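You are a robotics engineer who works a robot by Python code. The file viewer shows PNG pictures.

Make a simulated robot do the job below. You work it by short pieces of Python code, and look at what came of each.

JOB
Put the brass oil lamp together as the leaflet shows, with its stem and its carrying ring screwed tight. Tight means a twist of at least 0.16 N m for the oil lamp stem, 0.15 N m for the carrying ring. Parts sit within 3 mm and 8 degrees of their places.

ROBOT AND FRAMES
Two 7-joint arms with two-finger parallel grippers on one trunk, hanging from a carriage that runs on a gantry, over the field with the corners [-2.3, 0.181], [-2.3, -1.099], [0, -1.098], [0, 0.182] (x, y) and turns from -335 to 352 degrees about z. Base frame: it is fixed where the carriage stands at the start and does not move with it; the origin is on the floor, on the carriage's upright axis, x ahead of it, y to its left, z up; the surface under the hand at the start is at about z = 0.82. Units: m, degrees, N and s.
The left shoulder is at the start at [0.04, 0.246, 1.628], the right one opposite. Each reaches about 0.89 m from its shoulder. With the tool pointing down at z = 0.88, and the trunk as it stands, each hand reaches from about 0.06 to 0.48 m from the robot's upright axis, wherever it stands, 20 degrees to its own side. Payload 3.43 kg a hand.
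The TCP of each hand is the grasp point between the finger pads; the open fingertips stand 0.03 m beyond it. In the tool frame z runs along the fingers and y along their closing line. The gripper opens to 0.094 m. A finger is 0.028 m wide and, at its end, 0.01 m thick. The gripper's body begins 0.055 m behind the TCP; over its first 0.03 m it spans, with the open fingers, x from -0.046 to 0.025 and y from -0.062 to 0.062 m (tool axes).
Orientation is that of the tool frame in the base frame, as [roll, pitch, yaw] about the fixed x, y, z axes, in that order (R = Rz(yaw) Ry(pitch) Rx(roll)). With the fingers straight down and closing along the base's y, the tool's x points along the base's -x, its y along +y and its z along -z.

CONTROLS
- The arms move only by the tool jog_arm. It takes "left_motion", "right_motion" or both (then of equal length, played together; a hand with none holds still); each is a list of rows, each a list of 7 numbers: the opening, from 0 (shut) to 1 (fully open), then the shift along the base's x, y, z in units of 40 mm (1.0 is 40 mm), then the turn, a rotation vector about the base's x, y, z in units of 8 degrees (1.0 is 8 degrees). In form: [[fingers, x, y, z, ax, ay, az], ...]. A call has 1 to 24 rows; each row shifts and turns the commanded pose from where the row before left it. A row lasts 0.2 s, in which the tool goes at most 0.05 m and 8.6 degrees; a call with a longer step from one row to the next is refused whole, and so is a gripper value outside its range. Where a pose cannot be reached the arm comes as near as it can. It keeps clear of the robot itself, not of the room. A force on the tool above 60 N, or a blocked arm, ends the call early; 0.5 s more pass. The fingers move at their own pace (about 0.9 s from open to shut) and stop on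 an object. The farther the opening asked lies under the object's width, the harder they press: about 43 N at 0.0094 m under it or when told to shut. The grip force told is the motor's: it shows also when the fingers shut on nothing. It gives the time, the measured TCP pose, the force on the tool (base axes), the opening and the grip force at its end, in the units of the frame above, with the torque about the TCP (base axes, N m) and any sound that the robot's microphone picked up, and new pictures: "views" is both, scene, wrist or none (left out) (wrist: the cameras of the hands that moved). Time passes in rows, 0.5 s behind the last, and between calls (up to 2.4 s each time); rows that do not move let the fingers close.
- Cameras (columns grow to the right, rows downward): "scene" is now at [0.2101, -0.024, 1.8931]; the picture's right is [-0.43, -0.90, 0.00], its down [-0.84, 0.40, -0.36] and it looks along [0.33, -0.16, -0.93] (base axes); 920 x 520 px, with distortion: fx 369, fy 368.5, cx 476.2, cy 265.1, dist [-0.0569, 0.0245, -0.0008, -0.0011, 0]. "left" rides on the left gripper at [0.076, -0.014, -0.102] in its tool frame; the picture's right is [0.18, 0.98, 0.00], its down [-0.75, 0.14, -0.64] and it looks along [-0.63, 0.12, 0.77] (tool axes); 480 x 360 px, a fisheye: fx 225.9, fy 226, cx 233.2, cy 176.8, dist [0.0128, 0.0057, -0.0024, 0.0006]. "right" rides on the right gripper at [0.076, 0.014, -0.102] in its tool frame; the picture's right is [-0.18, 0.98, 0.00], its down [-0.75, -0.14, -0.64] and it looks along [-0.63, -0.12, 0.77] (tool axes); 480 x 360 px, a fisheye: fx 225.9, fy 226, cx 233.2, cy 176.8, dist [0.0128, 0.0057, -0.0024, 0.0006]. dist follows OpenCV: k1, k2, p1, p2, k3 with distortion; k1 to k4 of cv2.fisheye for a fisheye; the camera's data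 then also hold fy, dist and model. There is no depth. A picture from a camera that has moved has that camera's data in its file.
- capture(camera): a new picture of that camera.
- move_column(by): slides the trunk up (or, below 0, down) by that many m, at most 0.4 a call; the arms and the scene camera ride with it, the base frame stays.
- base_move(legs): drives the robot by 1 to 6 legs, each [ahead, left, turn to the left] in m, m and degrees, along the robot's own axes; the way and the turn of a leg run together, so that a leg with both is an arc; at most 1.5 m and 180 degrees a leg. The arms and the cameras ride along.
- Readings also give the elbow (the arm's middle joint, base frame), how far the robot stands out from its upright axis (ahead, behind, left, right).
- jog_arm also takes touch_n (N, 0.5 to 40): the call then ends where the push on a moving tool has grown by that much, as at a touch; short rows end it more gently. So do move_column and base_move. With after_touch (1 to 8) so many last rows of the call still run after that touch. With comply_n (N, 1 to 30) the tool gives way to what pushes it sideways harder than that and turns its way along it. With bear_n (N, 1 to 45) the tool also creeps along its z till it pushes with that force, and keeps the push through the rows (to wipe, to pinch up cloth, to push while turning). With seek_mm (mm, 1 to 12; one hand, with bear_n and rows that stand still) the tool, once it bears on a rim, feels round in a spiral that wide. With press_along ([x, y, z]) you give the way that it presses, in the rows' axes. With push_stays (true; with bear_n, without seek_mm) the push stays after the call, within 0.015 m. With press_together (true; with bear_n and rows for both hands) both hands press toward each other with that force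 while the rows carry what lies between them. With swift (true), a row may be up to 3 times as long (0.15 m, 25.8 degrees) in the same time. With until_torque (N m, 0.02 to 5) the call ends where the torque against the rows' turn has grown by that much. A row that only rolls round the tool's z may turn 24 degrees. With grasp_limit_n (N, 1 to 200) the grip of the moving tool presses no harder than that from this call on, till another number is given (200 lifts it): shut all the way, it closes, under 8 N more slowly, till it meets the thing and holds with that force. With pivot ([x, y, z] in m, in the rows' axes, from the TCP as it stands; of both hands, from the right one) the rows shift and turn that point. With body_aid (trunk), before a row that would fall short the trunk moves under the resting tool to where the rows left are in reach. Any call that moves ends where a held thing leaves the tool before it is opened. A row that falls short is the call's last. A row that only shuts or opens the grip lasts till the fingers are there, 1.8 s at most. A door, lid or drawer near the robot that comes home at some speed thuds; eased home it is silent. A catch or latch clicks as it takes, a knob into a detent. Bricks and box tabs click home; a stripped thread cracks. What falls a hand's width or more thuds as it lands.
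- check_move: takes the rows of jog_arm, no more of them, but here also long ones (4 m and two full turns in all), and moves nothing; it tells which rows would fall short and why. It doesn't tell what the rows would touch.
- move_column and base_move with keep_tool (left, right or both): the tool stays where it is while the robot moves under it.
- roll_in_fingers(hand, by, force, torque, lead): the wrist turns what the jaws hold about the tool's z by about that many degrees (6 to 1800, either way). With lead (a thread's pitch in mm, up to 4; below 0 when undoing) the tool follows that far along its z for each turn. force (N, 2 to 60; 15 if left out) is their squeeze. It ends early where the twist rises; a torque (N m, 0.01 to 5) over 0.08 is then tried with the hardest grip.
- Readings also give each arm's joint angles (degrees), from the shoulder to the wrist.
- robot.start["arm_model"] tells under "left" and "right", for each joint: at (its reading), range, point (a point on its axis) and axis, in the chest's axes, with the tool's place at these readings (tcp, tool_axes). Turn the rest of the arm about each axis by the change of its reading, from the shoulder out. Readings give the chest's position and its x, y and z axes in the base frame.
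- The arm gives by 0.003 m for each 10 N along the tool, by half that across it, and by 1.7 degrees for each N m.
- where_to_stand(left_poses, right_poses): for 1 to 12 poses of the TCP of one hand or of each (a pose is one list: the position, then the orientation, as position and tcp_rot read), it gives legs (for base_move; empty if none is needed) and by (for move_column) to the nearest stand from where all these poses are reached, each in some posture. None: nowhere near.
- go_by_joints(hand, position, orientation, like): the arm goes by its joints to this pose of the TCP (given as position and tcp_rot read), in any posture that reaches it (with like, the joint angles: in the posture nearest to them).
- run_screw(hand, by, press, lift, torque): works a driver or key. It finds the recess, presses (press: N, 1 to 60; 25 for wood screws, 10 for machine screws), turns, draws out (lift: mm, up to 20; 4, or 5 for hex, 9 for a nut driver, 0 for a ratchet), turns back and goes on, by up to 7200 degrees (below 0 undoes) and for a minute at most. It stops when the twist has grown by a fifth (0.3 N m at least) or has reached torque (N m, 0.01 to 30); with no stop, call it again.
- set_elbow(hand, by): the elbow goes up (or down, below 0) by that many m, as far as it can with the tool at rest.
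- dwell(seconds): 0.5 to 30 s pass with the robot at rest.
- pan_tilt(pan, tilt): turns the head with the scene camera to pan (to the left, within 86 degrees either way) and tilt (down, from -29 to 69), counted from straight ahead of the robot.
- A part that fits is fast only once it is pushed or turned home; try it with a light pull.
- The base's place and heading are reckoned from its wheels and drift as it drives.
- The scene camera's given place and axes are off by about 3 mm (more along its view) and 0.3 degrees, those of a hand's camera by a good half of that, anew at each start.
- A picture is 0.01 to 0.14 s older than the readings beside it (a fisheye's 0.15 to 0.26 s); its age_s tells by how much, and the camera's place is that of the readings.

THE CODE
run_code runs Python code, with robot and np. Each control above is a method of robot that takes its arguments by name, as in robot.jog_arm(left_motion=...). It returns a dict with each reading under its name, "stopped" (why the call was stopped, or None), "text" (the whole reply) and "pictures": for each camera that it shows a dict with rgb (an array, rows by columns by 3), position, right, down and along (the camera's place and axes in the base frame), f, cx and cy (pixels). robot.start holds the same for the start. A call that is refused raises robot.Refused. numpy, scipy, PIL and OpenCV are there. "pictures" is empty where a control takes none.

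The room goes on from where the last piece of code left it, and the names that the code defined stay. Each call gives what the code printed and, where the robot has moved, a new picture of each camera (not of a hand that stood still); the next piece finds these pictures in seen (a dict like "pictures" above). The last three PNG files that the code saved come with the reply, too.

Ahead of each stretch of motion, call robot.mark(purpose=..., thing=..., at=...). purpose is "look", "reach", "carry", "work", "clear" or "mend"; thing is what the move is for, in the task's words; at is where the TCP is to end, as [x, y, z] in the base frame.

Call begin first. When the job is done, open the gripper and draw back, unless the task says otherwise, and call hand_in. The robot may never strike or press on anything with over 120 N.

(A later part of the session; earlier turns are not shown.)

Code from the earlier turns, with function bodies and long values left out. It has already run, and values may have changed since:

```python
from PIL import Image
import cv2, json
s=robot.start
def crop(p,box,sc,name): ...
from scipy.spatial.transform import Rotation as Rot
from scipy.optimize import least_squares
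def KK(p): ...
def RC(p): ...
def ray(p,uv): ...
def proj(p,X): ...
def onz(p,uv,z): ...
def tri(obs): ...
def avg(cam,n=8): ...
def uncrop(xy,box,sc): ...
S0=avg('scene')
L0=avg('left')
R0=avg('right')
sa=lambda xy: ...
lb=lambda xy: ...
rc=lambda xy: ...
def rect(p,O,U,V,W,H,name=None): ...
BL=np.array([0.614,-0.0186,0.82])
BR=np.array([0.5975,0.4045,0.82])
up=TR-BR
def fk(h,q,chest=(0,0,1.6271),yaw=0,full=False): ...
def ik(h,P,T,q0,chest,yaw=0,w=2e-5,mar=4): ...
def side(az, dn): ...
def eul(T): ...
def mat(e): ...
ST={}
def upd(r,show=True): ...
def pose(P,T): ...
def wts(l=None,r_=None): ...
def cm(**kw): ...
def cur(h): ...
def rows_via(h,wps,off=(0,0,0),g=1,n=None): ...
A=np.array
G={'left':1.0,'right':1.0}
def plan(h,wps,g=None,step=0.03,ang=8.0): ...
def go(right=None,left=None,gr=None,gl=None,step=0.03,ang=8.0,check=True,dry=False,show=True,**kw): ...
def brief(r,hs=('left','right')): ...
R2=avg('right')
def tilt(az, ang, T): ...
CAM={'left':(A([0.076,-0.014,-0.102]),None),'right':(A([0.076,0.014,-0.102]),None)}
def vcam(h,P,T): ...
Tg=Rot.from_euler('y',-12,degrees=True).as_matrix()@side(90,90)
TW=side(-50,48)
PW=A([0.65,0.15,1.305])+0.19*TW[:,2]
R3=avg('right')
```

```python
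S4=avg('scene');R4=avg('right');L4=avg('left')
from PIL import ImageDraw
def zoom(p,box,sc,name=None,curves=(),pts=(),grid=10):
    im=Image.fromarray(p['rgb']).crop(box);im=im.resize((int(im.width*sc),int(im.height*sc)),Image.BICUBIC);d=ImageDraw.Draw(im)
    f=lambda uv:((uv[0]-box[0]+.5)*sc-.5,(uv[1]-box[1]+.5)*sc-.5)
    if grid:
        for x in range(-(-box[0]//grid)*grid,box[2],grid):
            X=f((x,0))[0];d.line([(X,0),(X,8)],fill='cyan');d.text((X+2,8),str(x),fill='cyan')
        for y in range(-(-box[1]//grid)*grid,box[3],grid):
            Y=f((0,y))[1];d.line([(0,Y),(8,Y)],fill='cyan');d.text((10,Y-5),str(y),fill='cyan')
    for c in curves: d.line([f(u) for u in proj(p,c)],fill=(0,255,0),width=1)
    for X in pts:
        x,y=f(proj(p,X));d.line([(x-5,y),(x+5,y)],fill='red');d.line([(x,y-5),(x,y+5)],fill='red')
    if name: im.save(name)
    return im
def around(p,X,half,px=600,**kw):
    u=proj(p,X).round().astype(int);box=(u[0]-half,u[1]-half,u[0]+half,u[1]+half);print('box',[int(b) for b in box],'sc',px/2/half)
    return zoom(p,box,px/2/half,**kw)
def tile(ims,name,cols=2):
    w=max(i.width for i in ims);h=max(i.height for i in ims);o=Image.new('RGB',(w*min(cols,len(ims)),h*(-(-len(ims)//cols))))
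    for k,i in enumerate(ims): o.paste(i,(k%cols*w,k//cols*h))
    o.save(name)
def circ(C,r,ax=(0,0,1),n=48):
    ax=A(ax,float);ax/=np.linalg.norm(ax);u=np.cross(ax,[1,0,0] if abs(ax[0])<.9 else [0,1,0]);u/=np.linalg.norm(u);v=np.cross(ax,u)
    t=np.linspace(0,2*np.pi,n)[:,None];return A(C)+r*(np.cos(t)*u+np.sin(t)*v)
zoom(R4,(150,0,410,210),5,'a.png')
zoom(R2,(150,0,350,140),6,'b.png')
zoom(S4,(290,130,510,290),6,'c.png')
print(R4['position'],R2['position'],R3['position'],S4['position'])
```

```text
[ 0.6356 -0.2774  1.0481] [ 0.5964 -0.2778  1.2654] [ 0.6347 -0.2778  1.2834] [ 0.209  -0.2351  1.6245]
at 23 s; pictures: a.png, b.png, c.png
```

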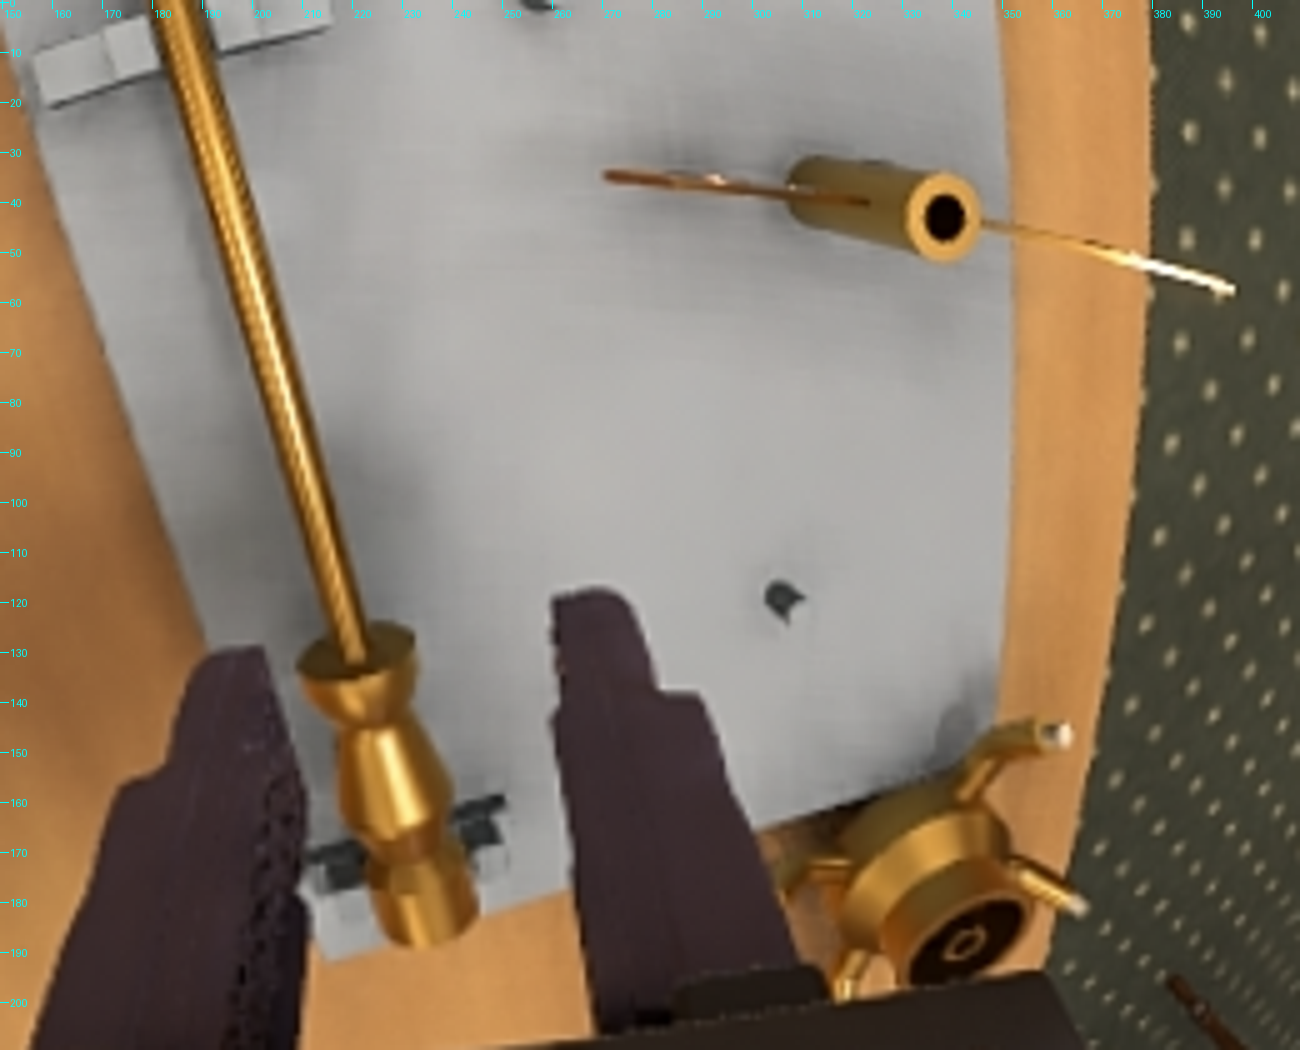

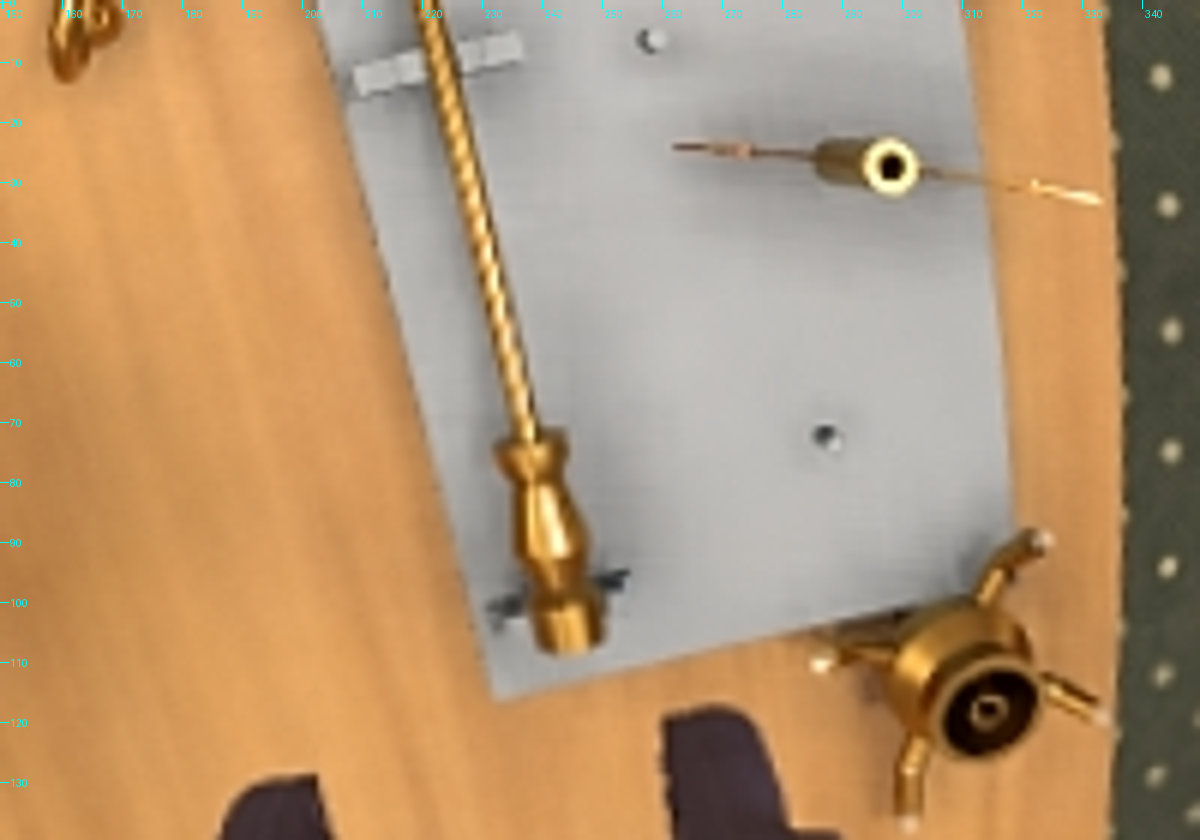

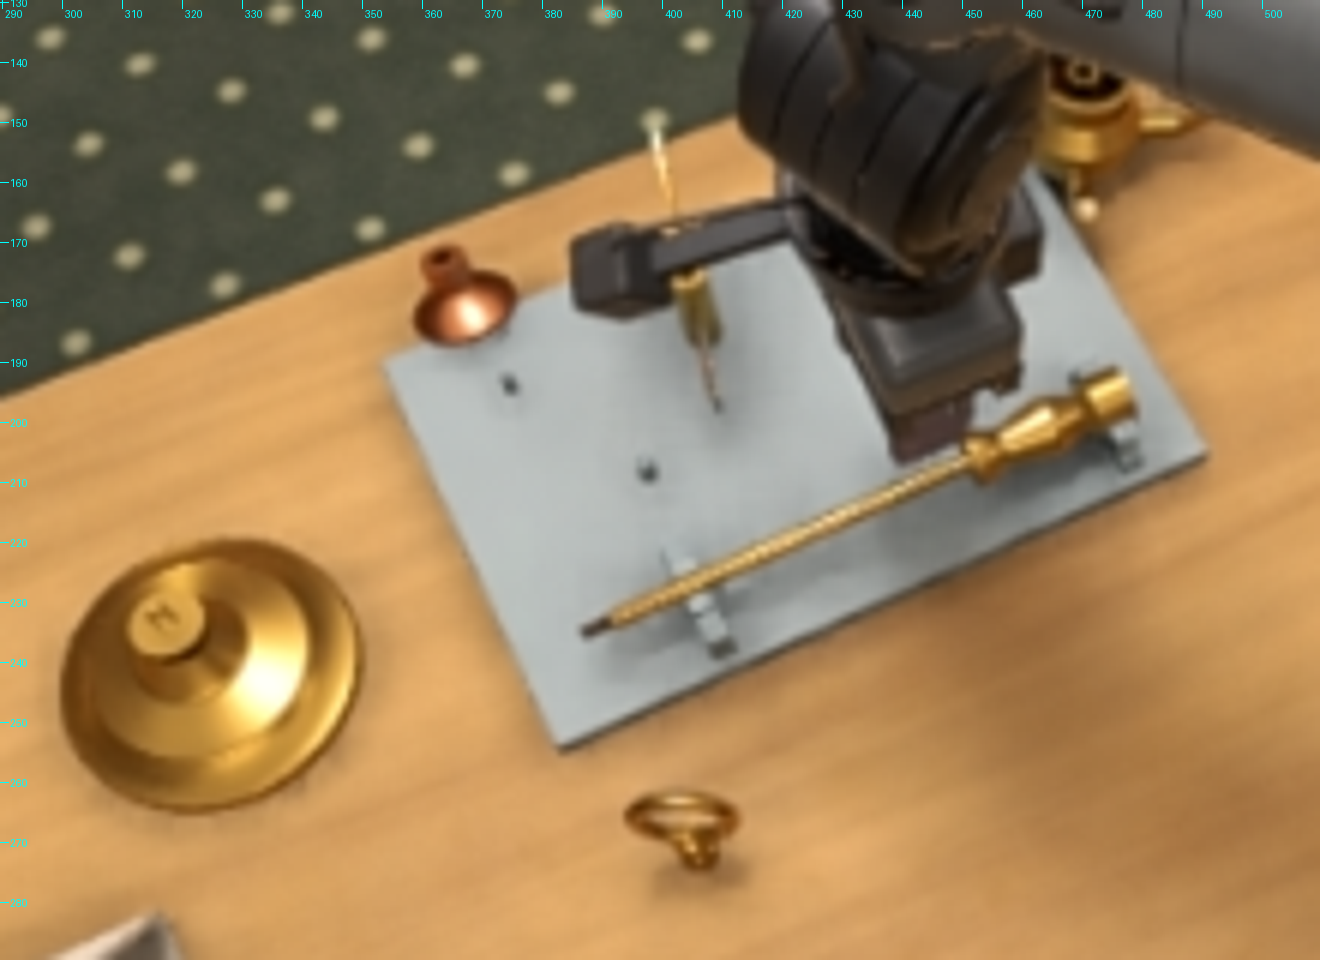

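```python
r4=lambda xy:(R4,uncrop(xy,(150,0),5)); r2=lambda xy:(R2,uncrop(xy,(150,0),6)); s4=lambda xy:(S4,uncrop(xy,(290,130),6))
r0=lambda xy:(R0,uncrop(xy,(170,100),8)); l0=lambda xy:(L0,uncrop(xy,(0,10),6))
OBS={
'bfly':[r4((944,217)),r2((891,166)),r0((833,634)),sa((550,367)),l0((277,715))],
'res':[r4((963,942)),r2((989,710)),s4((1083,71)),r0((227,768)),sa((838,207))],
'wickN':[r4((1062,736)),r2((1044,540)),r0((430,789)),sa((722,218)),l0((126,786))],
'wickW':[r2((821,663)),s4((1087,209)),r0((257,605)),sa((843,318)),l0((42,620))],
'wickE':[r4((1081,907)),r2((1104,718)),r0((223,860)),sa((818,137))],
'wickS':[r2((910,823)),r0((53,688)),sa((940,228))],
'matSW':[r4((324,964)),r2((495,701)),s4((1208,453)),r0((160,213))],
'matNW':[s4((560,746)),r0((1210,27)),sa((468,726)),l0((535,305))],
'matNE':[s4((382,361)),sa((303,430)),l0((596,787))],
'collar':[r4((356,652)),r2((529,436)),s4((972,458)),r0((514,282))],
'tip':[s4((583,631)),sa((485,642)),l0((446,404))],
'rodtop':[s4((611,620)),sa((505,634)),l0((422,405))],
'lid':[s4((441,258)),sa((352,350)),l0((499,843)),r0((1103,703))],
'knob':[s4((166,624)),sa((181,637)),l0((783,616)),rc((1053,470))],
}
X={}
for k,o in OBS.items():
    X[k],e=tri(o);print(k,X[k],[x.tolist() for x in e])
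zoom(L4,(230,10,400,190),6,'a.png',pts=list(X.values()))
zoom(R3,(130,0,330,140),6,'b.png',pts=list(X.values()));
```

```text
bfly [ 0.7591 -0.3054  0.875 ] [[-0.9, -1.7], [-0.1, -0.1], [-0.0, -0.7], [0.6, -0.3], [-0.1, 1.0]]
res [ 0.7854 -0.4931  0.8691] [[0.6, -0.0], [0.1, 0.1], [-0.1, -0.0], [0.0, -0.3], [0.2, 0.1]]
wickN [ 0.8081 -0.4335  0.8669] [[0.2, -0.5], [0.1, -0.2], [0.1, -0.2], [0.3, -0.0], [-0.1, 0.2]]
wickW [ 0.7267 -0.4666  0.8617] [[0.2, -0.3], [-0.4, -0.3], [0.4, -1.4], [0.5, -0.5], [-0.2, 0.3]]
wickE [ 0.8407 -0.5123  0.8556] [[-0.3, 0.1], [0.1, -0.1], [0.2, -0.1], [0.2, -0.1]]
wickS [ 0.7629 -0.548   0.846 ] [[0.0, 0.4], [-0.0, -0.2], [-0.3, -0.1]]
matSW [ 0.6179 -0.4705  0.829 ] [[-1.0, -0.9], [-0.2, -0.1], [-0.2, -0.6], [-0.6, 0.1]]
matNW [ 0.6085 -0.1833  0.8287] [[0.0, -0.2], [-0.1, -0.8], [-0.2, 0.2], [-0.4, 0.8]]
matNE [ 0.8037 -0.1762  0.8327] [[-0.0, 0.2], [0.1, 0.1], [0.0, 0.3]]
collar [ 0.6447 -0.3767  0.8511] [[-0.6, -0.4], [0.4, 0.6], [-0.4, -0.3], [-0.0, -0.5]]
tip [ 0.6378 -0.2089  0.8516] [[-0.2, 0.3], [0.3, 0.2], [-0.1, 0.7]]
rodtop [ 0.6381 -0.2203  0.8508] [[-0.2, 0.3], [0.3, 0.1], [-0.0, 0.5]]
lid [ 0.825  -0.2172  0.8536] [[0.5, 0.1], [0.4, 0.3], [0.2, 1.0], [0.4, -0.3]]
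knob [ 0.7012 -0.0681  0.869 ] [[0.7, -0.3], [0.2, -0.3], [0.3, 0.6], [0.7, -0.9]]
at 23 s; pictures: a.png, b.png
```

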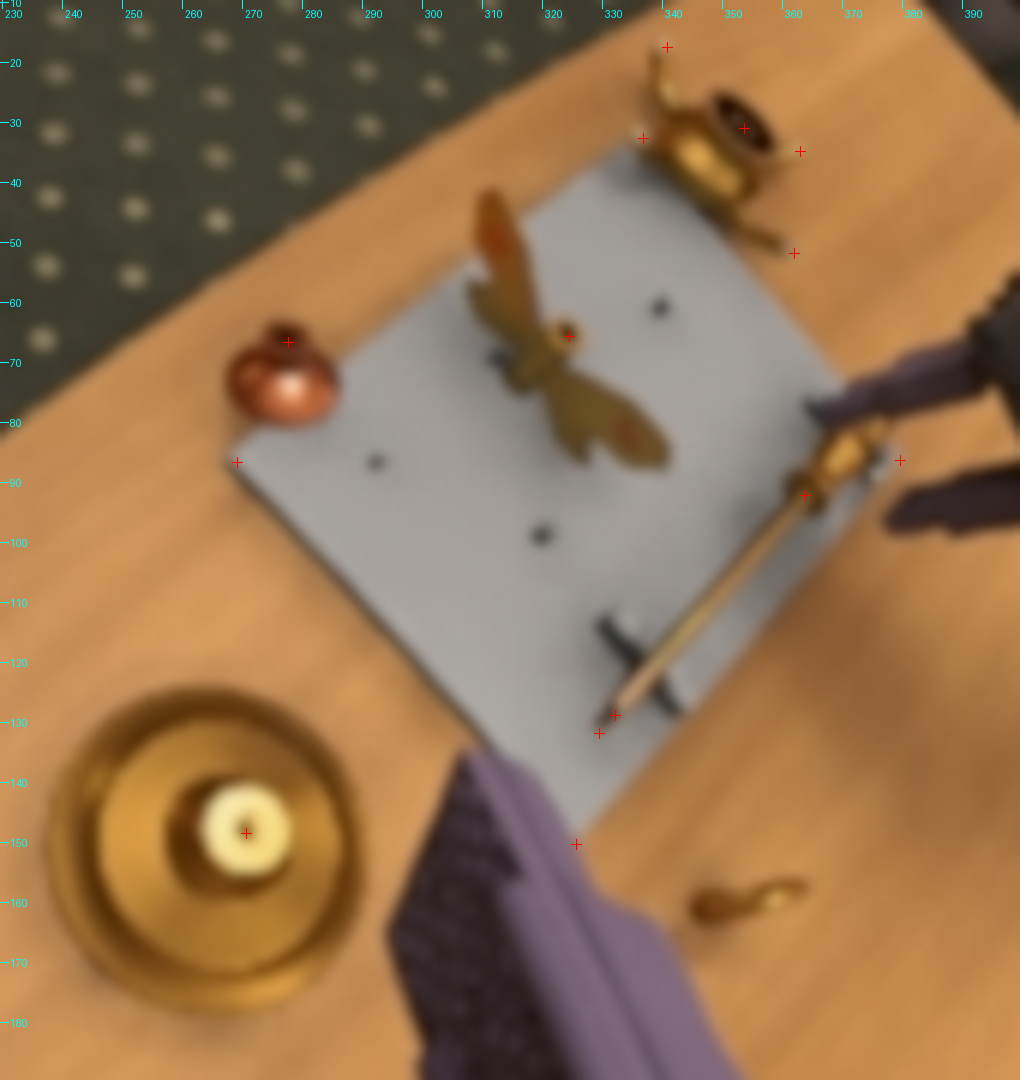

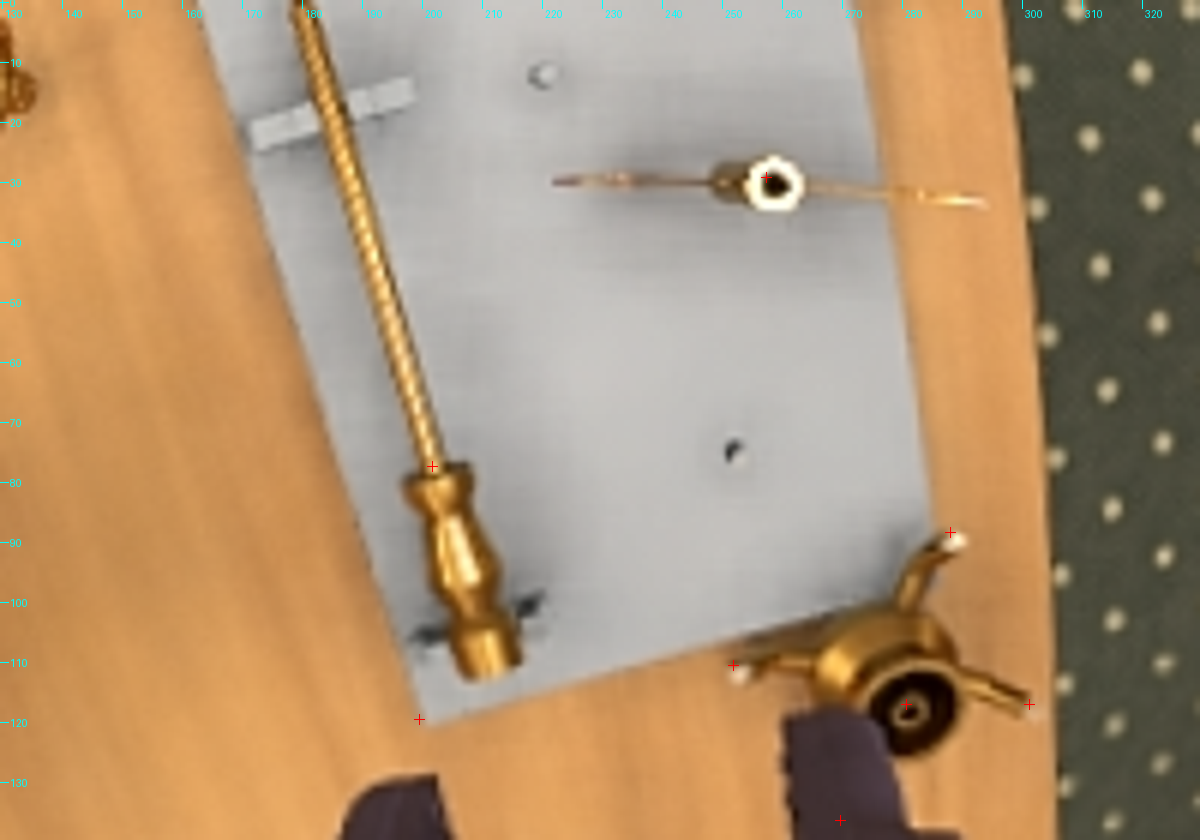

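```python
l4=lambda xy:(L4,uncrop(xy,(230,10),6)); r3=lambda xy:(R3,uncrop(xy,(130,0),6))
add={'bfly':[l4((567,331)),r3((774,184))],'res':[l4((745,123)),r3((909,711))],'wickN':[l4((633,136)),r3((954,541))],'wickW':[l4((792,247)),r3((738,677))],'wickE':[l4((657,44)),r3((1031,716))],
'matSW':[r3((426,727))],'matNW':[l4((574,838))],'matNE':[l4((226,456))],'collar':[r3((437,471)),l4((802,498))],'tip':[l4((598,728))],'rodtop':[l4((614,709))],'lid':[l4((288,337))],'knob':[l4((246,829))],
'pinA':[l4((659,306)),r3((735,452)),r4((785,602)),r2((827,437)),r0((507,551)),sa((712,364)),l0((181,630))],
'pinB':[l4((541,535)),r3((543,74)),r2((651,39)),r0((956,377)),s4((647,470)),sa((516,521)),l0((391,555))],
'pinC':[l4((376,461)),r0((1078,531)),s4((510,384)),sa((405,450)),l0((490,702))]}
for k,v in add.items(): OBS[k]=OBS.get(k,[])+v
def adj(p,d):
    q=dict(p);M=RC(p);q['position']=p['position']+M@d[:3];M=M@Rot.from_rotvec(d[3:]).as_matrix();q['right'],q['down'],q['along']=M.T;return q
def bundle(OBS,views):
    names=list(views);ks=list(OBS);X0=A([tri(OBS[k])[0] for k in ks]);cams='SRL'
    idx={id(views[n]):i for i,n in enumerate(names)}
    per=[[] for n in names]
    for j,k in enumerate(ks):
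        for p,uv in OBS[k]: per[idx[id(p)]].append((j,*uv))
    per=[A(x) for x in per]
    sm=A([[3e-3]*3+[np.radians(.3)]*3,[1.7e-3]*3+[np.radians(.17)]*3,[1.7e-3]*3+[np.radians(.17)]*3]);sv=A([7e-4]*3+[np.radians(.15)]*3)
    def un(x):
        m=x[:18].reshape(3,6);v=x[18:18+6*len(names)].reshape(-1,6);o=x[18+6*len(names):][:2];P=X0+x[20+6*len(names):].reshape(-1,3)*1e-3
        V={}
        for i,n in enumerate(names):
            c=cams.index(n[0]);q=adj(views[n],m[c]*sm[c]+v[i]*sv)
            if n[1:] in('0','1'): q['position']=q['position']+np.r_[o*2e-3,0]
            V[n]=q
        return m,v,o,P,V
    def f(x):
        m,v,o,P,V=un(x)
        return np.concatenate([m.ravel(),v.ravel(),o]+[((proj(V[n],P[per[i][:,0].astype(int)])-per[i][:,1:])/0.3).ravel() for i,n in enumerate(names)])
    r=least_squares(f,np.zeros(20+6*len(names)+3*len(ks)),loss='soft_l1',f_scale=1.5)
    m,v,o,P,V=un(r.x);print('mount',(m*sm)[:,:3]*1e3,np.degrees((m*sm)[:,3:]),'odo',o*2,'rms',np.sqrt(np.mean(r.fun**2)))
    return dict(zip(ks,P)),V
views=dict(S0=S0,R0=R0,L0=L0,R2=R2,R3=R3,R4=R4,S4=S4,L4=L4)
X,V=bundle(OBS,views)
for k in X: print(k,X[k],max(np.abs(proj(V[[n for n in views if views[n] is p][0]],X[k])-uv).max() for p,uv in OBS[k]).round(1))
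```

```text
mount [[-2.0722 -0.1271  1.2975]
 [-0.8263 -0.6549 -1.3103]
 [-0.1057  1.5744  1.0212]] [[ 0.0335  0.1332 -0.0153]
 [ 0.0307  0.0561 -0.0527]
 [ 0.0266  0.0407  0.0181]] odo [-0.5082 -0.3248] rms 0.7284117445224954
bfly [ 0.76   -0.3052  0.8743] 0.5
res [ 0.7869 -0.4948  0.8664] 1.0
wickN [ 0.8107 -0.4351  0.8633] 0.6
wickW [ 0.7279 -0.4685  0.8599] 0.9
wickE [ 0.8443 -0.5154  0.8509] 0.6
wickS [ 0.7656 -0.551   0.8415] 0.4
matSW [ 0.6182 -0.4719  0.8271] 0.6
matNW [ 0.609  -0.1837  0.8271] 0.5
matNE [ 0.8075 -0.1774  0.8278] 0.5
collar [ 0.6447 -0.3768  0.8485] 0.8
tip [ 0.6388 -0.2099  0.8501] 0.2
rodtop [ 0.6392 -0.2215  0.8493] 0.2
lid [ 0.8254 -0.2177  0.853 ] 0.4
knob [ 0.7014 -0.0684  0.8687] 0.3
pinA [ 0.7454 -0.3979  0.8331] 0.2
pinB [ 0.7058 -0.2593  0.833 ] 0.6
pinC [ 0.7697 -0.2224  0.8321] 0.1
at 23 s; pictures: none, as the robot has not moved
```

```python
FT=A([0.7014,-0.0684,0]);Z=A([0,0,1.])
sd=A([np.cos(np.radians(91.9)),np.sin(np.radians(91.9)),0])
Tg=Rot.from_rotvec(np.radians(-12)*sd).as_matrix()@side(91.9,90)
Gp=X['collar']+0.021*sd;Gp[2]=0.8488
Pg=Gp-0.0165*Tg[:,2];print(Pg,eul(Tg))
for dz in (0.06,0.075):
  for az in (35,45):
    off=A([0,0,dz]);Tu=side(az,0);Tk=side(az,25)
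    wR=[(Pg,Tg),(Pg+0.06*Z,Tg),(FT+1.0*Z-0.0165*Tu[:,2],Tu),(FT+0.96*Z-0.0165*Tu[:,2],Tu),(FT+0.96*Z-0.0165*Tu[:,2],Tu),(FT+0.96*Z-0.0165*Tu[:,2],Tu),(FT+0.868*Z-0.012*Tk[:,2],Tk)]
    wL=[cur('left')]*4+[(FT+1.15*Z,side(-50,90)),(FT+1.105*Z,side(-50,90)),(FT+1.105*Z,side(-50,90))]+[(FT+1.10*Z,side(-50-45*k,90)) for k in range(1,7)]
    print(dz,az);cm(right_motion=rows_via('right',wR,off,n=len(wL),g=.3),left_motion=rows_via('left',wL,off,g=.3))
prof=[(0.062,0.82),(0.062,0.824),(0.043,0.836),(0.021,0.845),(0.012,0.857),(0.0155,0.864),(0.0155,0.8687),(0.003,0.877)]
cs=[circ(FT+z*Z,r_) for r_,z in prof]
tile([around(V[n],FT+0.845*Z,34,curves=c) for c in ((),cs) for n in ('S4','R0')],'a.png')
sp=[(0.011,0),(0.0035,0),(0.0035,0.05),(0.0035,0.1),(0.012,-0.04),(0.012,-0.06),(0.012,-0.074)]
cs=[circ(X['collar']+t*sd,r_,sd) for r_,t in sp]
tile([around(V[n],X['collar']-0.02*sd,h,curves=cs) for n,h in (('R4',60),('S4',30),('R0',30),('R3',35))],'b.png')
```

```text
[ 0.6406 -0.3559  0.8649] [168.    0.   91.9]
0.06 35
every row is in reach
--
0.06 45
every row is in reach
--
0.075 35
left hand would fall short: row 10 (row 10: the arm would meet the robot's body; short by 0.0 m and 29.0 degrees; another posture of the arm reaches the last pose; with body_aid the robot looks for a place from which the rows are in reach)
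--
0.075 45
left hand would fall short: row 10 (row 10: the arm would meet the robot's body; short by 0.0 m and 29.0 degrees; another posture of the arm reaches the last pose; with body_aid the robot looks for a place from which the rows are in reach)
--
box [287, 204, 355, 272] sc 8.823529411764707
box [332, 104, 400, 172] sc 8.823529411764707
box [287, 204, 355, 272] sc 8.823529411764707
box [332, 104, 400, 172] sc 8.823529411764707
box [166, 87, 286, 207] sc 5.0
box [428, 173, 488, 233] sc 10.0
box [195, 106, 255, 166] sc 10.0
box [170, 53, 240, 123] sc 8.571428571428571
at 23 s; pictures: scene, a.png, b.png
```

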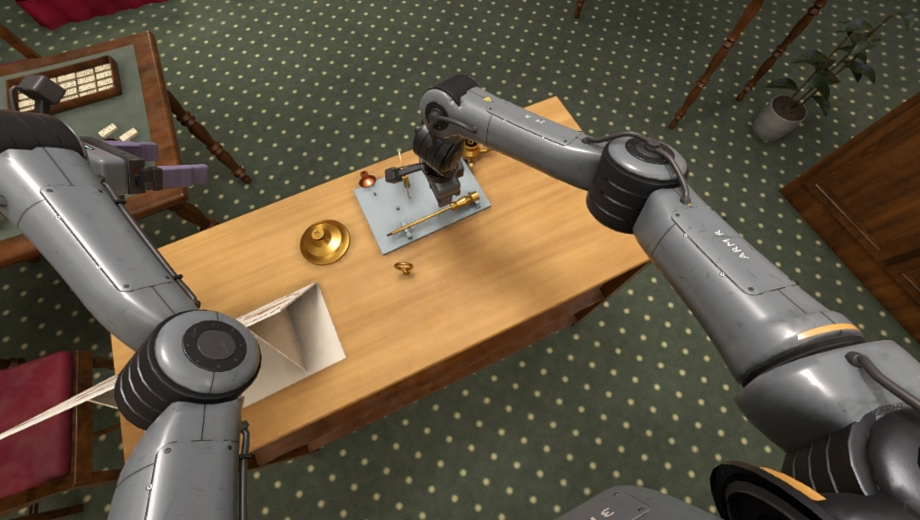

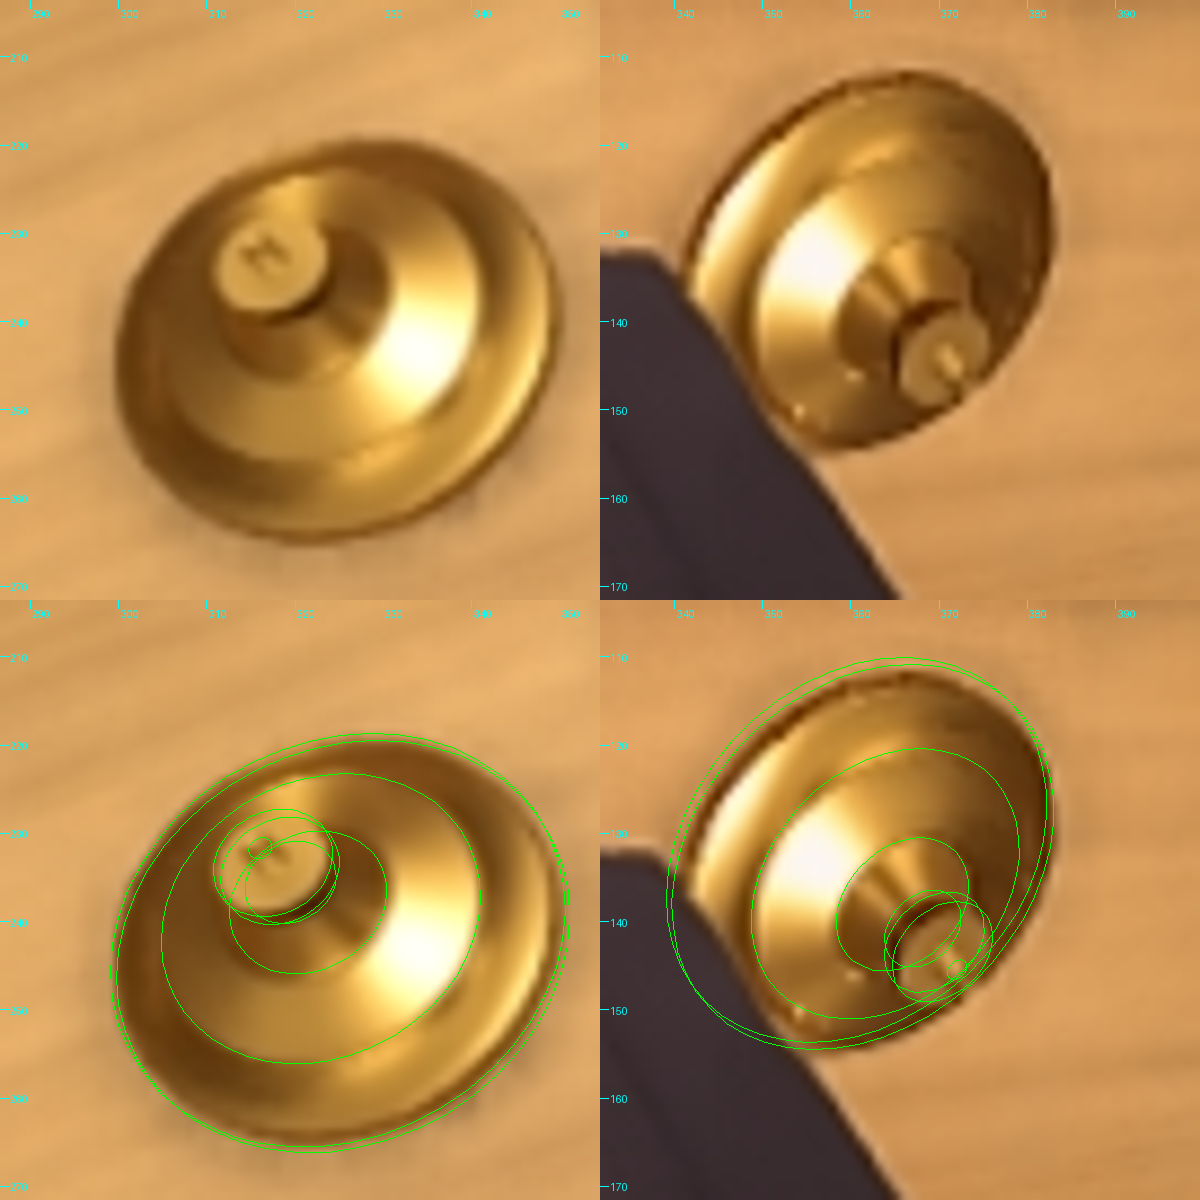

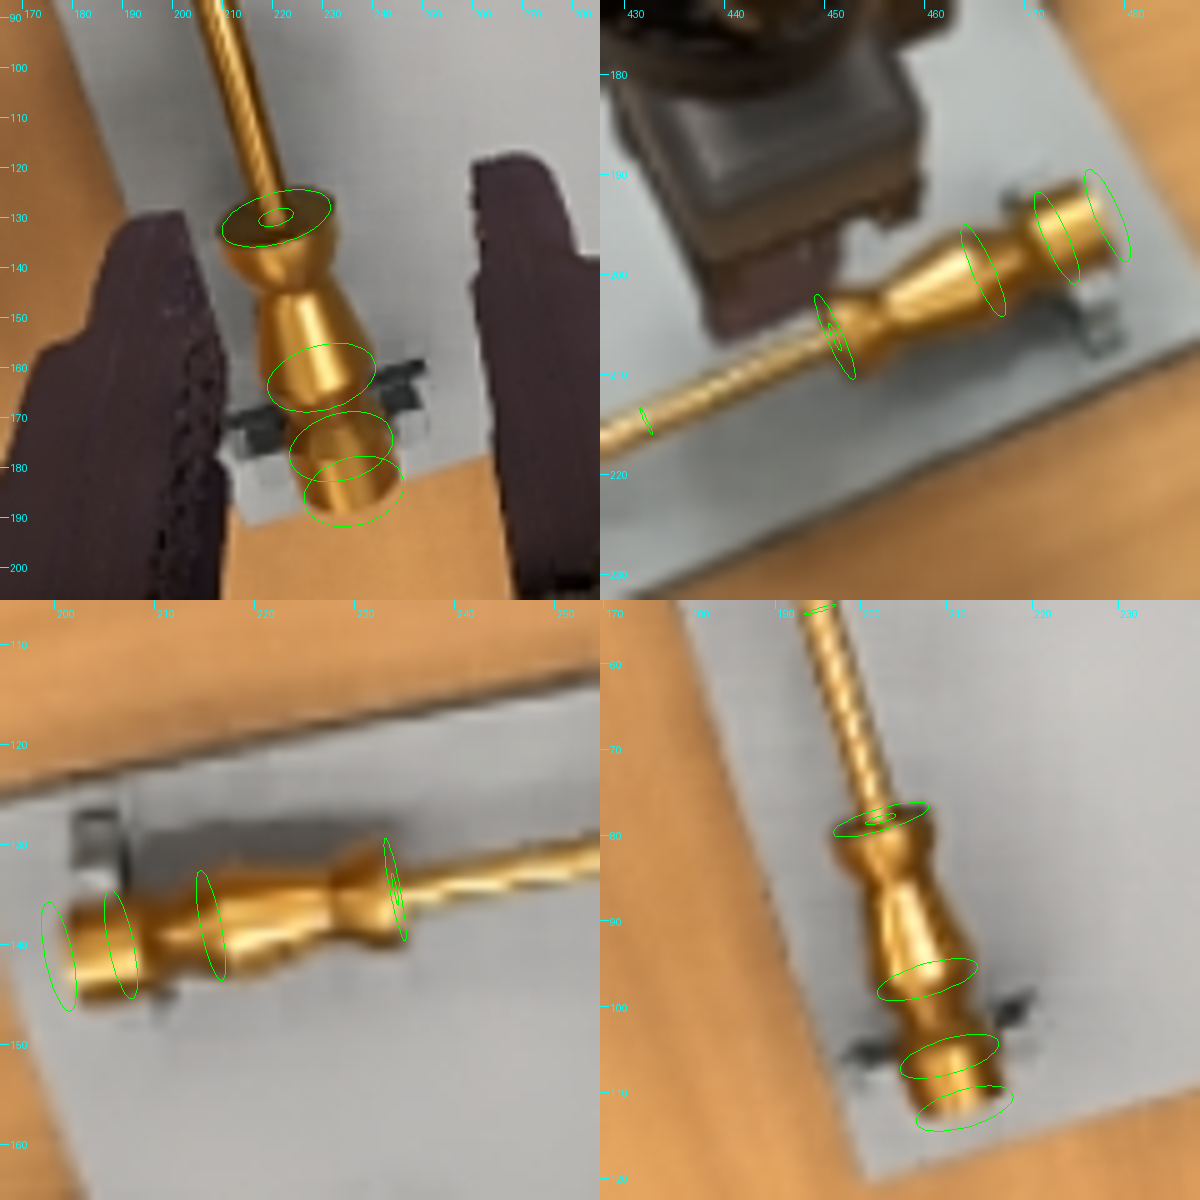

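```python
robot.mark(purpose='reach',thing='oil lamp stem',at=Pg.round(4).tolist())
r=upd(robot.move_column(by=-0.055,keep_tool='left'),False);brief(r)
r=go(right=[(Pg,Tg,0.007)],gr=0.22,touch_n=10)
R5=avg('right');S5=avg('scene');L5=avg('left')
P,T=cur('right')
tile([around(R5,Gp,90,curves=cs,pts=[Gp]),around(L5,Gp,40,pts=[Gp,P+0.03*T[:,2]+0.01*T[:,1],P+0.03*T[:,2]-0.01*T[:,1]])],'a.png')
```

```text
clock: 25.0
left_position: [0.7331, 0.0527, 1.1647]
left_tcp_rot: [-179.8, -41.9, -49.9]
left_wrist_force: [-0.6, 0.0, -0.4]
left_moment: [-0.01, -0.04, 0.0]
left_finger_gap: 0.0939
left_gripper_force: 0.0
left_joint angles: [70.2, -5.0, 23.0, 50.9, 65.7, -102.6, 58.9]
left_elbow: [0.3672, 0.0171, 1.215]
right_position: [0.643, -0.3545, 0.8881]
right_tcp_rot: [168.2, 0.1, 89.9]
right_wrist_force: [-0.6, 0.3, -0.4]
right_moment: [0.03, -0.04, 0.02]
right_finger_gap: 0.0372
right_gripper_force: 0.0
right_joint angles: [69.2, 14.7, -76.6, 49.2, -71.0, -25.8, -153.7]
right_elbow: [0.3544, -0.5146, 1.1898]
chest position: [-0.0022, -0.2117, 1.3052]
stopped: None
clock: 26.4
right_position: [0.6397, -0.3569, 0.8637]
right_tcp_rot: [167.6, 0.1, 92.1]
right_wrist_force: [0.0, -0.1, 0.6]
right_moment: [-0.02, 0.02, 0.01]
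right_finger_gap: 0.0212
right_gripper_force: 0.1
right_joint angles: [67.5, 15.0, -78.2, 48.8, -67.2, -25.1, -157.2]
right_elbow: [0.3501, -0.5129, 1.1821]
right joints allow a turn about the tool's z of: [360.0, -60.0]
chest position: [-0.0024, -0.2117, 1.3051]
stopped: None
box [144, 59, 324, 239] sc 3.3333333333333335
box [320, 56, 400, 136] sc 7.5
at 26 s; pictures: scene, right, a.png
```

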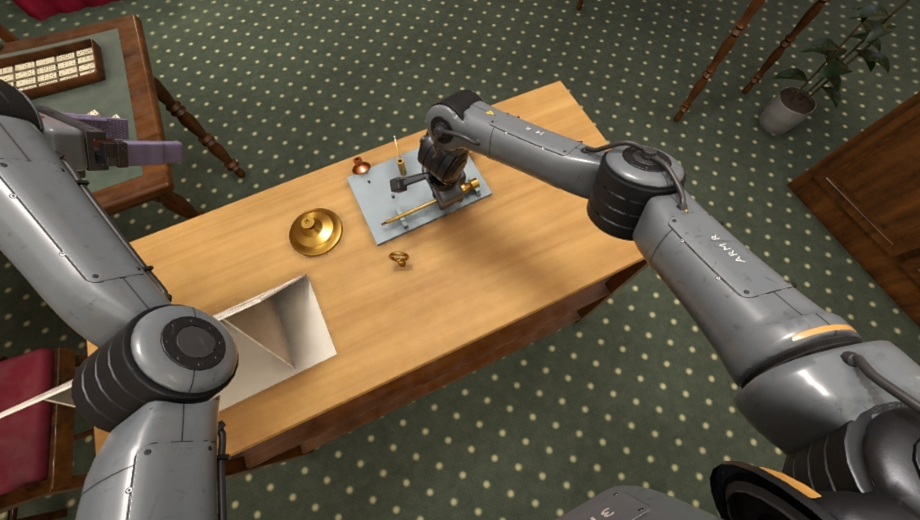

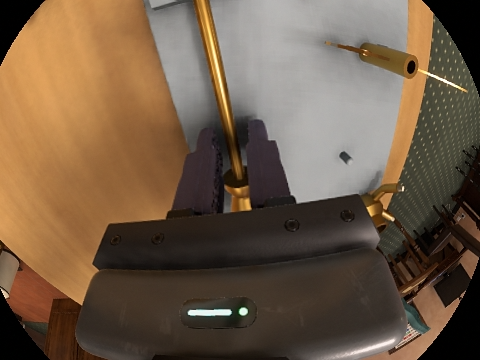

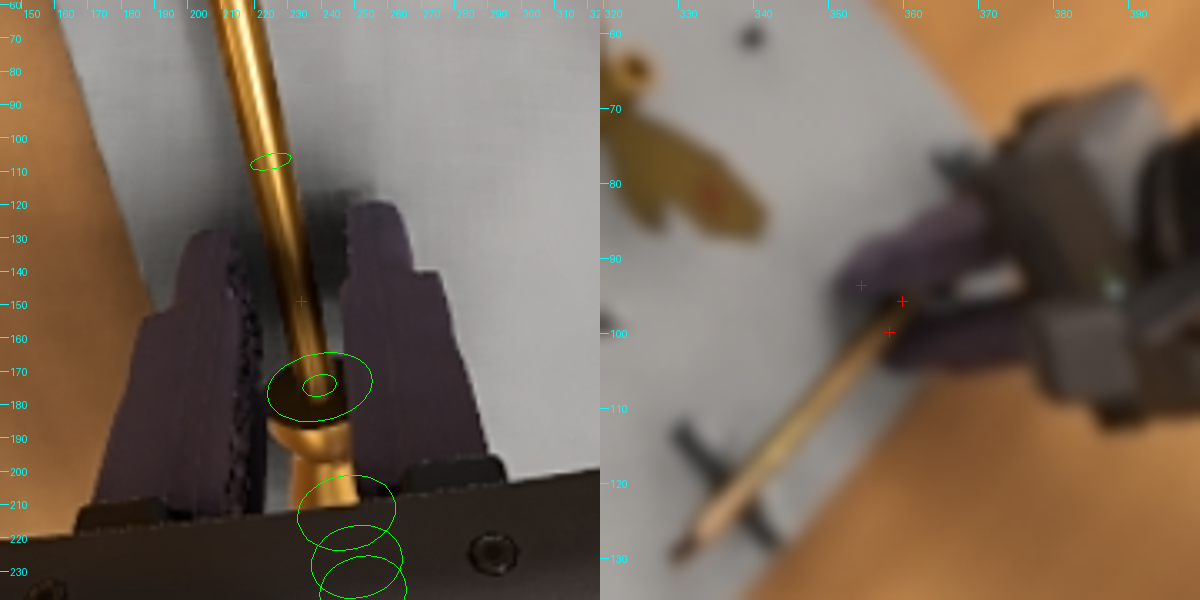

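```python
def grip(h,g,n=1,show=True,**kw):
    r=robot.jog_arm(**{h+'_motion':[[g,0,0,0,0,0,0]]*n},**kw);upd(r,False);G[h]=g
    if show: brief(r,[h])
    return r
r=grip('right',0.0)
R6=avg('right')
AZ=42;Tu=side(AZ,0)
assert 0.003<ST['right_finger_gap']<0.009
P,T=cur('right')
Pa=FT+0.997*Z-0.0155*Tu[:,2]
robot.mark(purpose='carry',thing='oil lamp stem',at=(FT+0.963*Z-0.0155*Tu[:,2]).round(4).tolist())
r=go(right=[(P+0.03*Z,None,0.015),(P+A([0,0.01,0.085]),None,0.028),(Pa,Tu,0.022)],ang=7)
R7=avg('right');S7=avg('scene');L7=avg('left')
tile([around(R7,FT+0.92*Z,70,pts=[FT+0.868*Z]),around(L7,FT+1.03*Z,50,curves=[A([FT+z*Z for z in np.linspace(.868,1.15,9)])]),around(S7,FT+1.0*Z,70,curves=[A([FT+z*Z for z in np.linspace(.868,1.15,9)])])],'a.png')
```

```text
clock: 27.1
right_position: [0.6401, -0.3571, 0.8639]
right_tcp_rot: [167.6, 0.1, 92.1]
right_wrist_force: [0.9, -0.4, 0.6]
right_mean force: [-0.08, -0.24, 0.21]
right_moment: [0.05, 0.0, -0.02]
right_finger_gap: 0.0075
right_gripper_force: 42.7
right_joint angles: [67.5, 15.0, -78.2, 48.7, -67.2, -25.0, -157.2]
right_elbow: [0.3501, -0.5129, 1.1821]
right joints allow a turn about the tool's z of: [360.0, -60.0]
chest position: [-0.0022, -0.2118, 1.3051]
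stopped: None
clock: 31.2
right_position: [0.6904, -0.0779, 0.9961]
right_tcp_rot: [-14.4, -89.9, -123.7]
right_wrist_force: [0.0, 0.1, -2.9]
right_moment: [0.0, 0.01, 0.0]
right_finger_gap: 0.0071
right_gripper_force: 42.7
right_joint angles: [44.8, 2.1, -64.6, 55.5, 10.4, 4.2, -138.1]
right_elbow: [0.2864, -0.4408, 1.0732]
right joints allow a turn about the tool's z of: [130.0, -100.0]
chest position: [-0.0013, -0.2109, 1.3046]
stopped: None
box [181, 160, 321, 300] sc 4.285714285714286
box [256, 79, 356, 179] sc 6.0
box [208, 118, 348, 258] sc 4.285714285714286
at 31 s; pictures: scene, right, a.png
```

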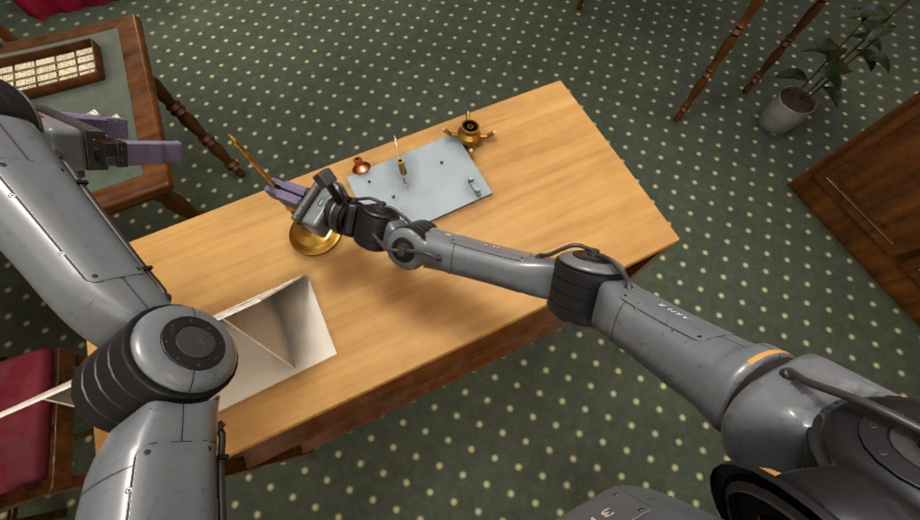

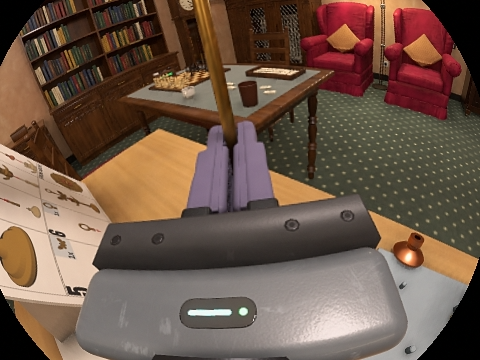

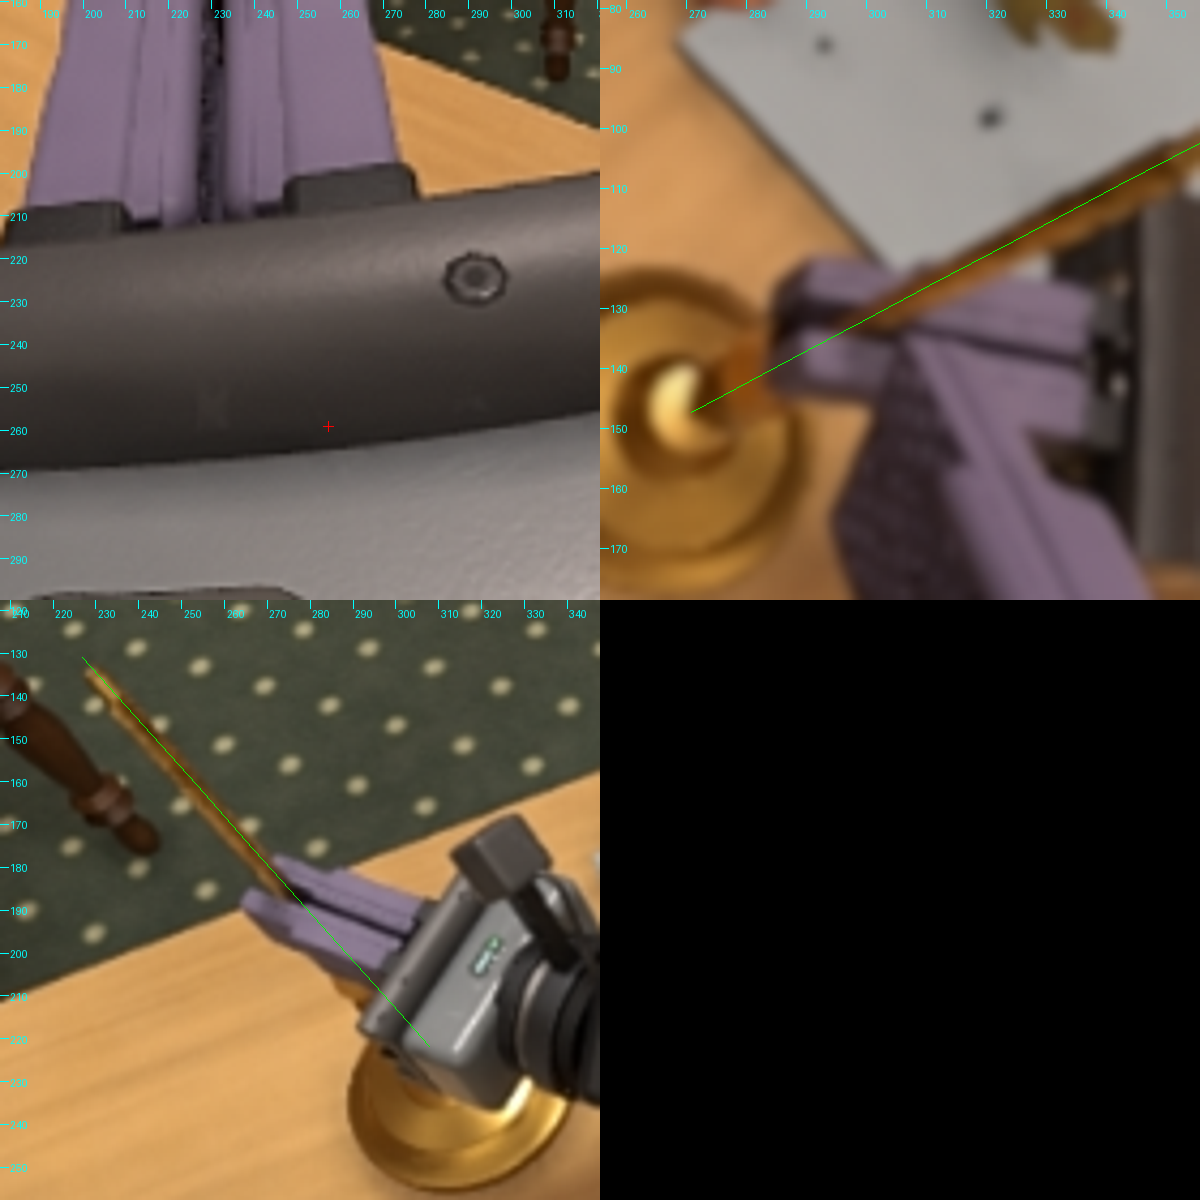

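```python
def gray(p): return cv2.cvtColor(p['rgb'],cv2.COLOR_RGB2GRAY).astype(np.float32)
def match(ref,p,Xp,size=0.022,n=41,sr=0.3):
    # match a level patch round Xp; returns pixel in p and score
    a=rect(ref,Xp-A([size,size,0]),(2*size,0,0),(0,2*size,0),n,n).astype(np.float32)
    m=int((n-1)/2*sr)+2;px=2*size/(n-1);s2=size+m*px
    b=rect(p,Xp-A([s2,s2,0]),(2*s2,0,0),(0,2*s2,0),n+2*m,n+2*m).astype(np.float32)
    c=cv2.matchTemplate(b,a,cv2.TM_CCOEFF_NORMED);j,i=np.unravel_index(c.argmax(),c.shape)
    if not(0<i<2*m and 0<j<2*m): return None,0
    di=.5*(c[j,i-1]-c[j,i+1])/(c[j,i-1]-2*c[j,i]+c[j,i+1]);dj=.5*(c[j-1,i]-c[j+1,i])/(c[j-1,i]-2*c[j,i]+c[j+1,i])
    return proj(p,Xp+A([i+di-m,j+dj-m,0])*px),c.max()
def register(p,ref,pts,thr=0.9,sp=1.5e-3,sr=0.25):
    o=[(Xp,*match(ref,p,Xp)) for Xp in pts];o=[(a,b) for a,b,c in o if c>thr]
    if not o: print('no match');return p
    P3=A([a for a,b in o]);U=A([b for a,b in o]);sv=A([sp]*3+[np.radians(sr)]*3)
    r=least_squares(lambda x:np.r_[x,((proj(adj(p,x*sv),P3)-U)/0.15).ravel()],np.zeros(6),loss='soft_l1',f_scale=2)
    print('reg',len(o),'d',(r.x*sv)[:3]*1e3,np.degrees((r.x*sv)[3:]),'res',np.abs(r.fun[6:]).max()*.15)
    return adj(p,r.x*sv)
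LPTS=[X[k] for k in('pinA','pinB','pinC','matNE','matNW','matSW')]+[onz(V['L4'],(276,197),0.82),onz(V['L4'],(277,74),0.835),onz(V['L4'],(348,37),0.845)]
SPTS=[X[k] for k in('pinB','pinC','matNE','matNW','matSW')]+[onz(V['S4'],u,0.82) for u in[(316,282),(556,97),(346,357)]]+[onz(V['S4'],(367,181),0.835),onz(V['S4'],(404,268),0.85)]
L7r=register(L7,V['L4'],LPTS);S7r=register(S7,V['S4'],SPTS)
def sideview(p,C,z0,z1,half=0.025,sc=4000,marks=()):
    d=A(C)[:2]-p['position'][:2];d/=np.linalg.norm(d);u=A([d[1],-d[0],0])
    W=int(2*half*sc)+1;H=int((z1-z0)*sc)+1
    im=Image.fromarray(rect(p,A([C[0],C[1],z1])-half*u,2*half*u,(0,0,z0-z1),W,H));dr=ImageDraw.Draw(im)
    for y in range(0,H,12): dr.line([(W//2,y),(W//2,y+3)],fill=(0,255,0))
    for z in np.arange(np.ceil(z0*100),z1*100)/100: y=(z1-z)*sc;dr.line([(0,y),(6,y)],fill='cyan');dr.text((8,y-5),'%.2f'%z,fill='cyan')
    print('right =',u.round(3),'W',W);return im
tile([sideview(L7r,FT,0.83,1.16),sideview(V['L4'],FT,0.83,1.16),sideview(S7r,FT,0.83,1.16),sideview(V['S4'],FT,0.83,1.16),sideview(R7,FT,0.83,1.16)],'a.png',5)
Rs=dict(R7);f=R7['rgb'].astype(np.float32)
rect(R7,BL+up*1.05,(BR-BL)*1.02,-up*1.1,1400,950,'b.png');
```

```text
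reg 7 d [-0.4673  0.5182  0.237 ] [-0.0045 -0.0225  0.0205] res 0.1427404689913203
reg 7 d [-0.6778 -0.0668  1.253 ] [ 0.0391  0.0489 -0.0589] res 1.113909670319913
right = [-0.974  0.227  0.   ] W 201
right = [-0.973  0.229  0.   ] W 201
right = [ 0.32  -0.947  0.   ] W 201
right = [ 0.319 -0.948  0.   ] W 201
right = [ 0.753 -0.658  0.   ] W 201
at 31 s; pictures: a.png, b.png
```

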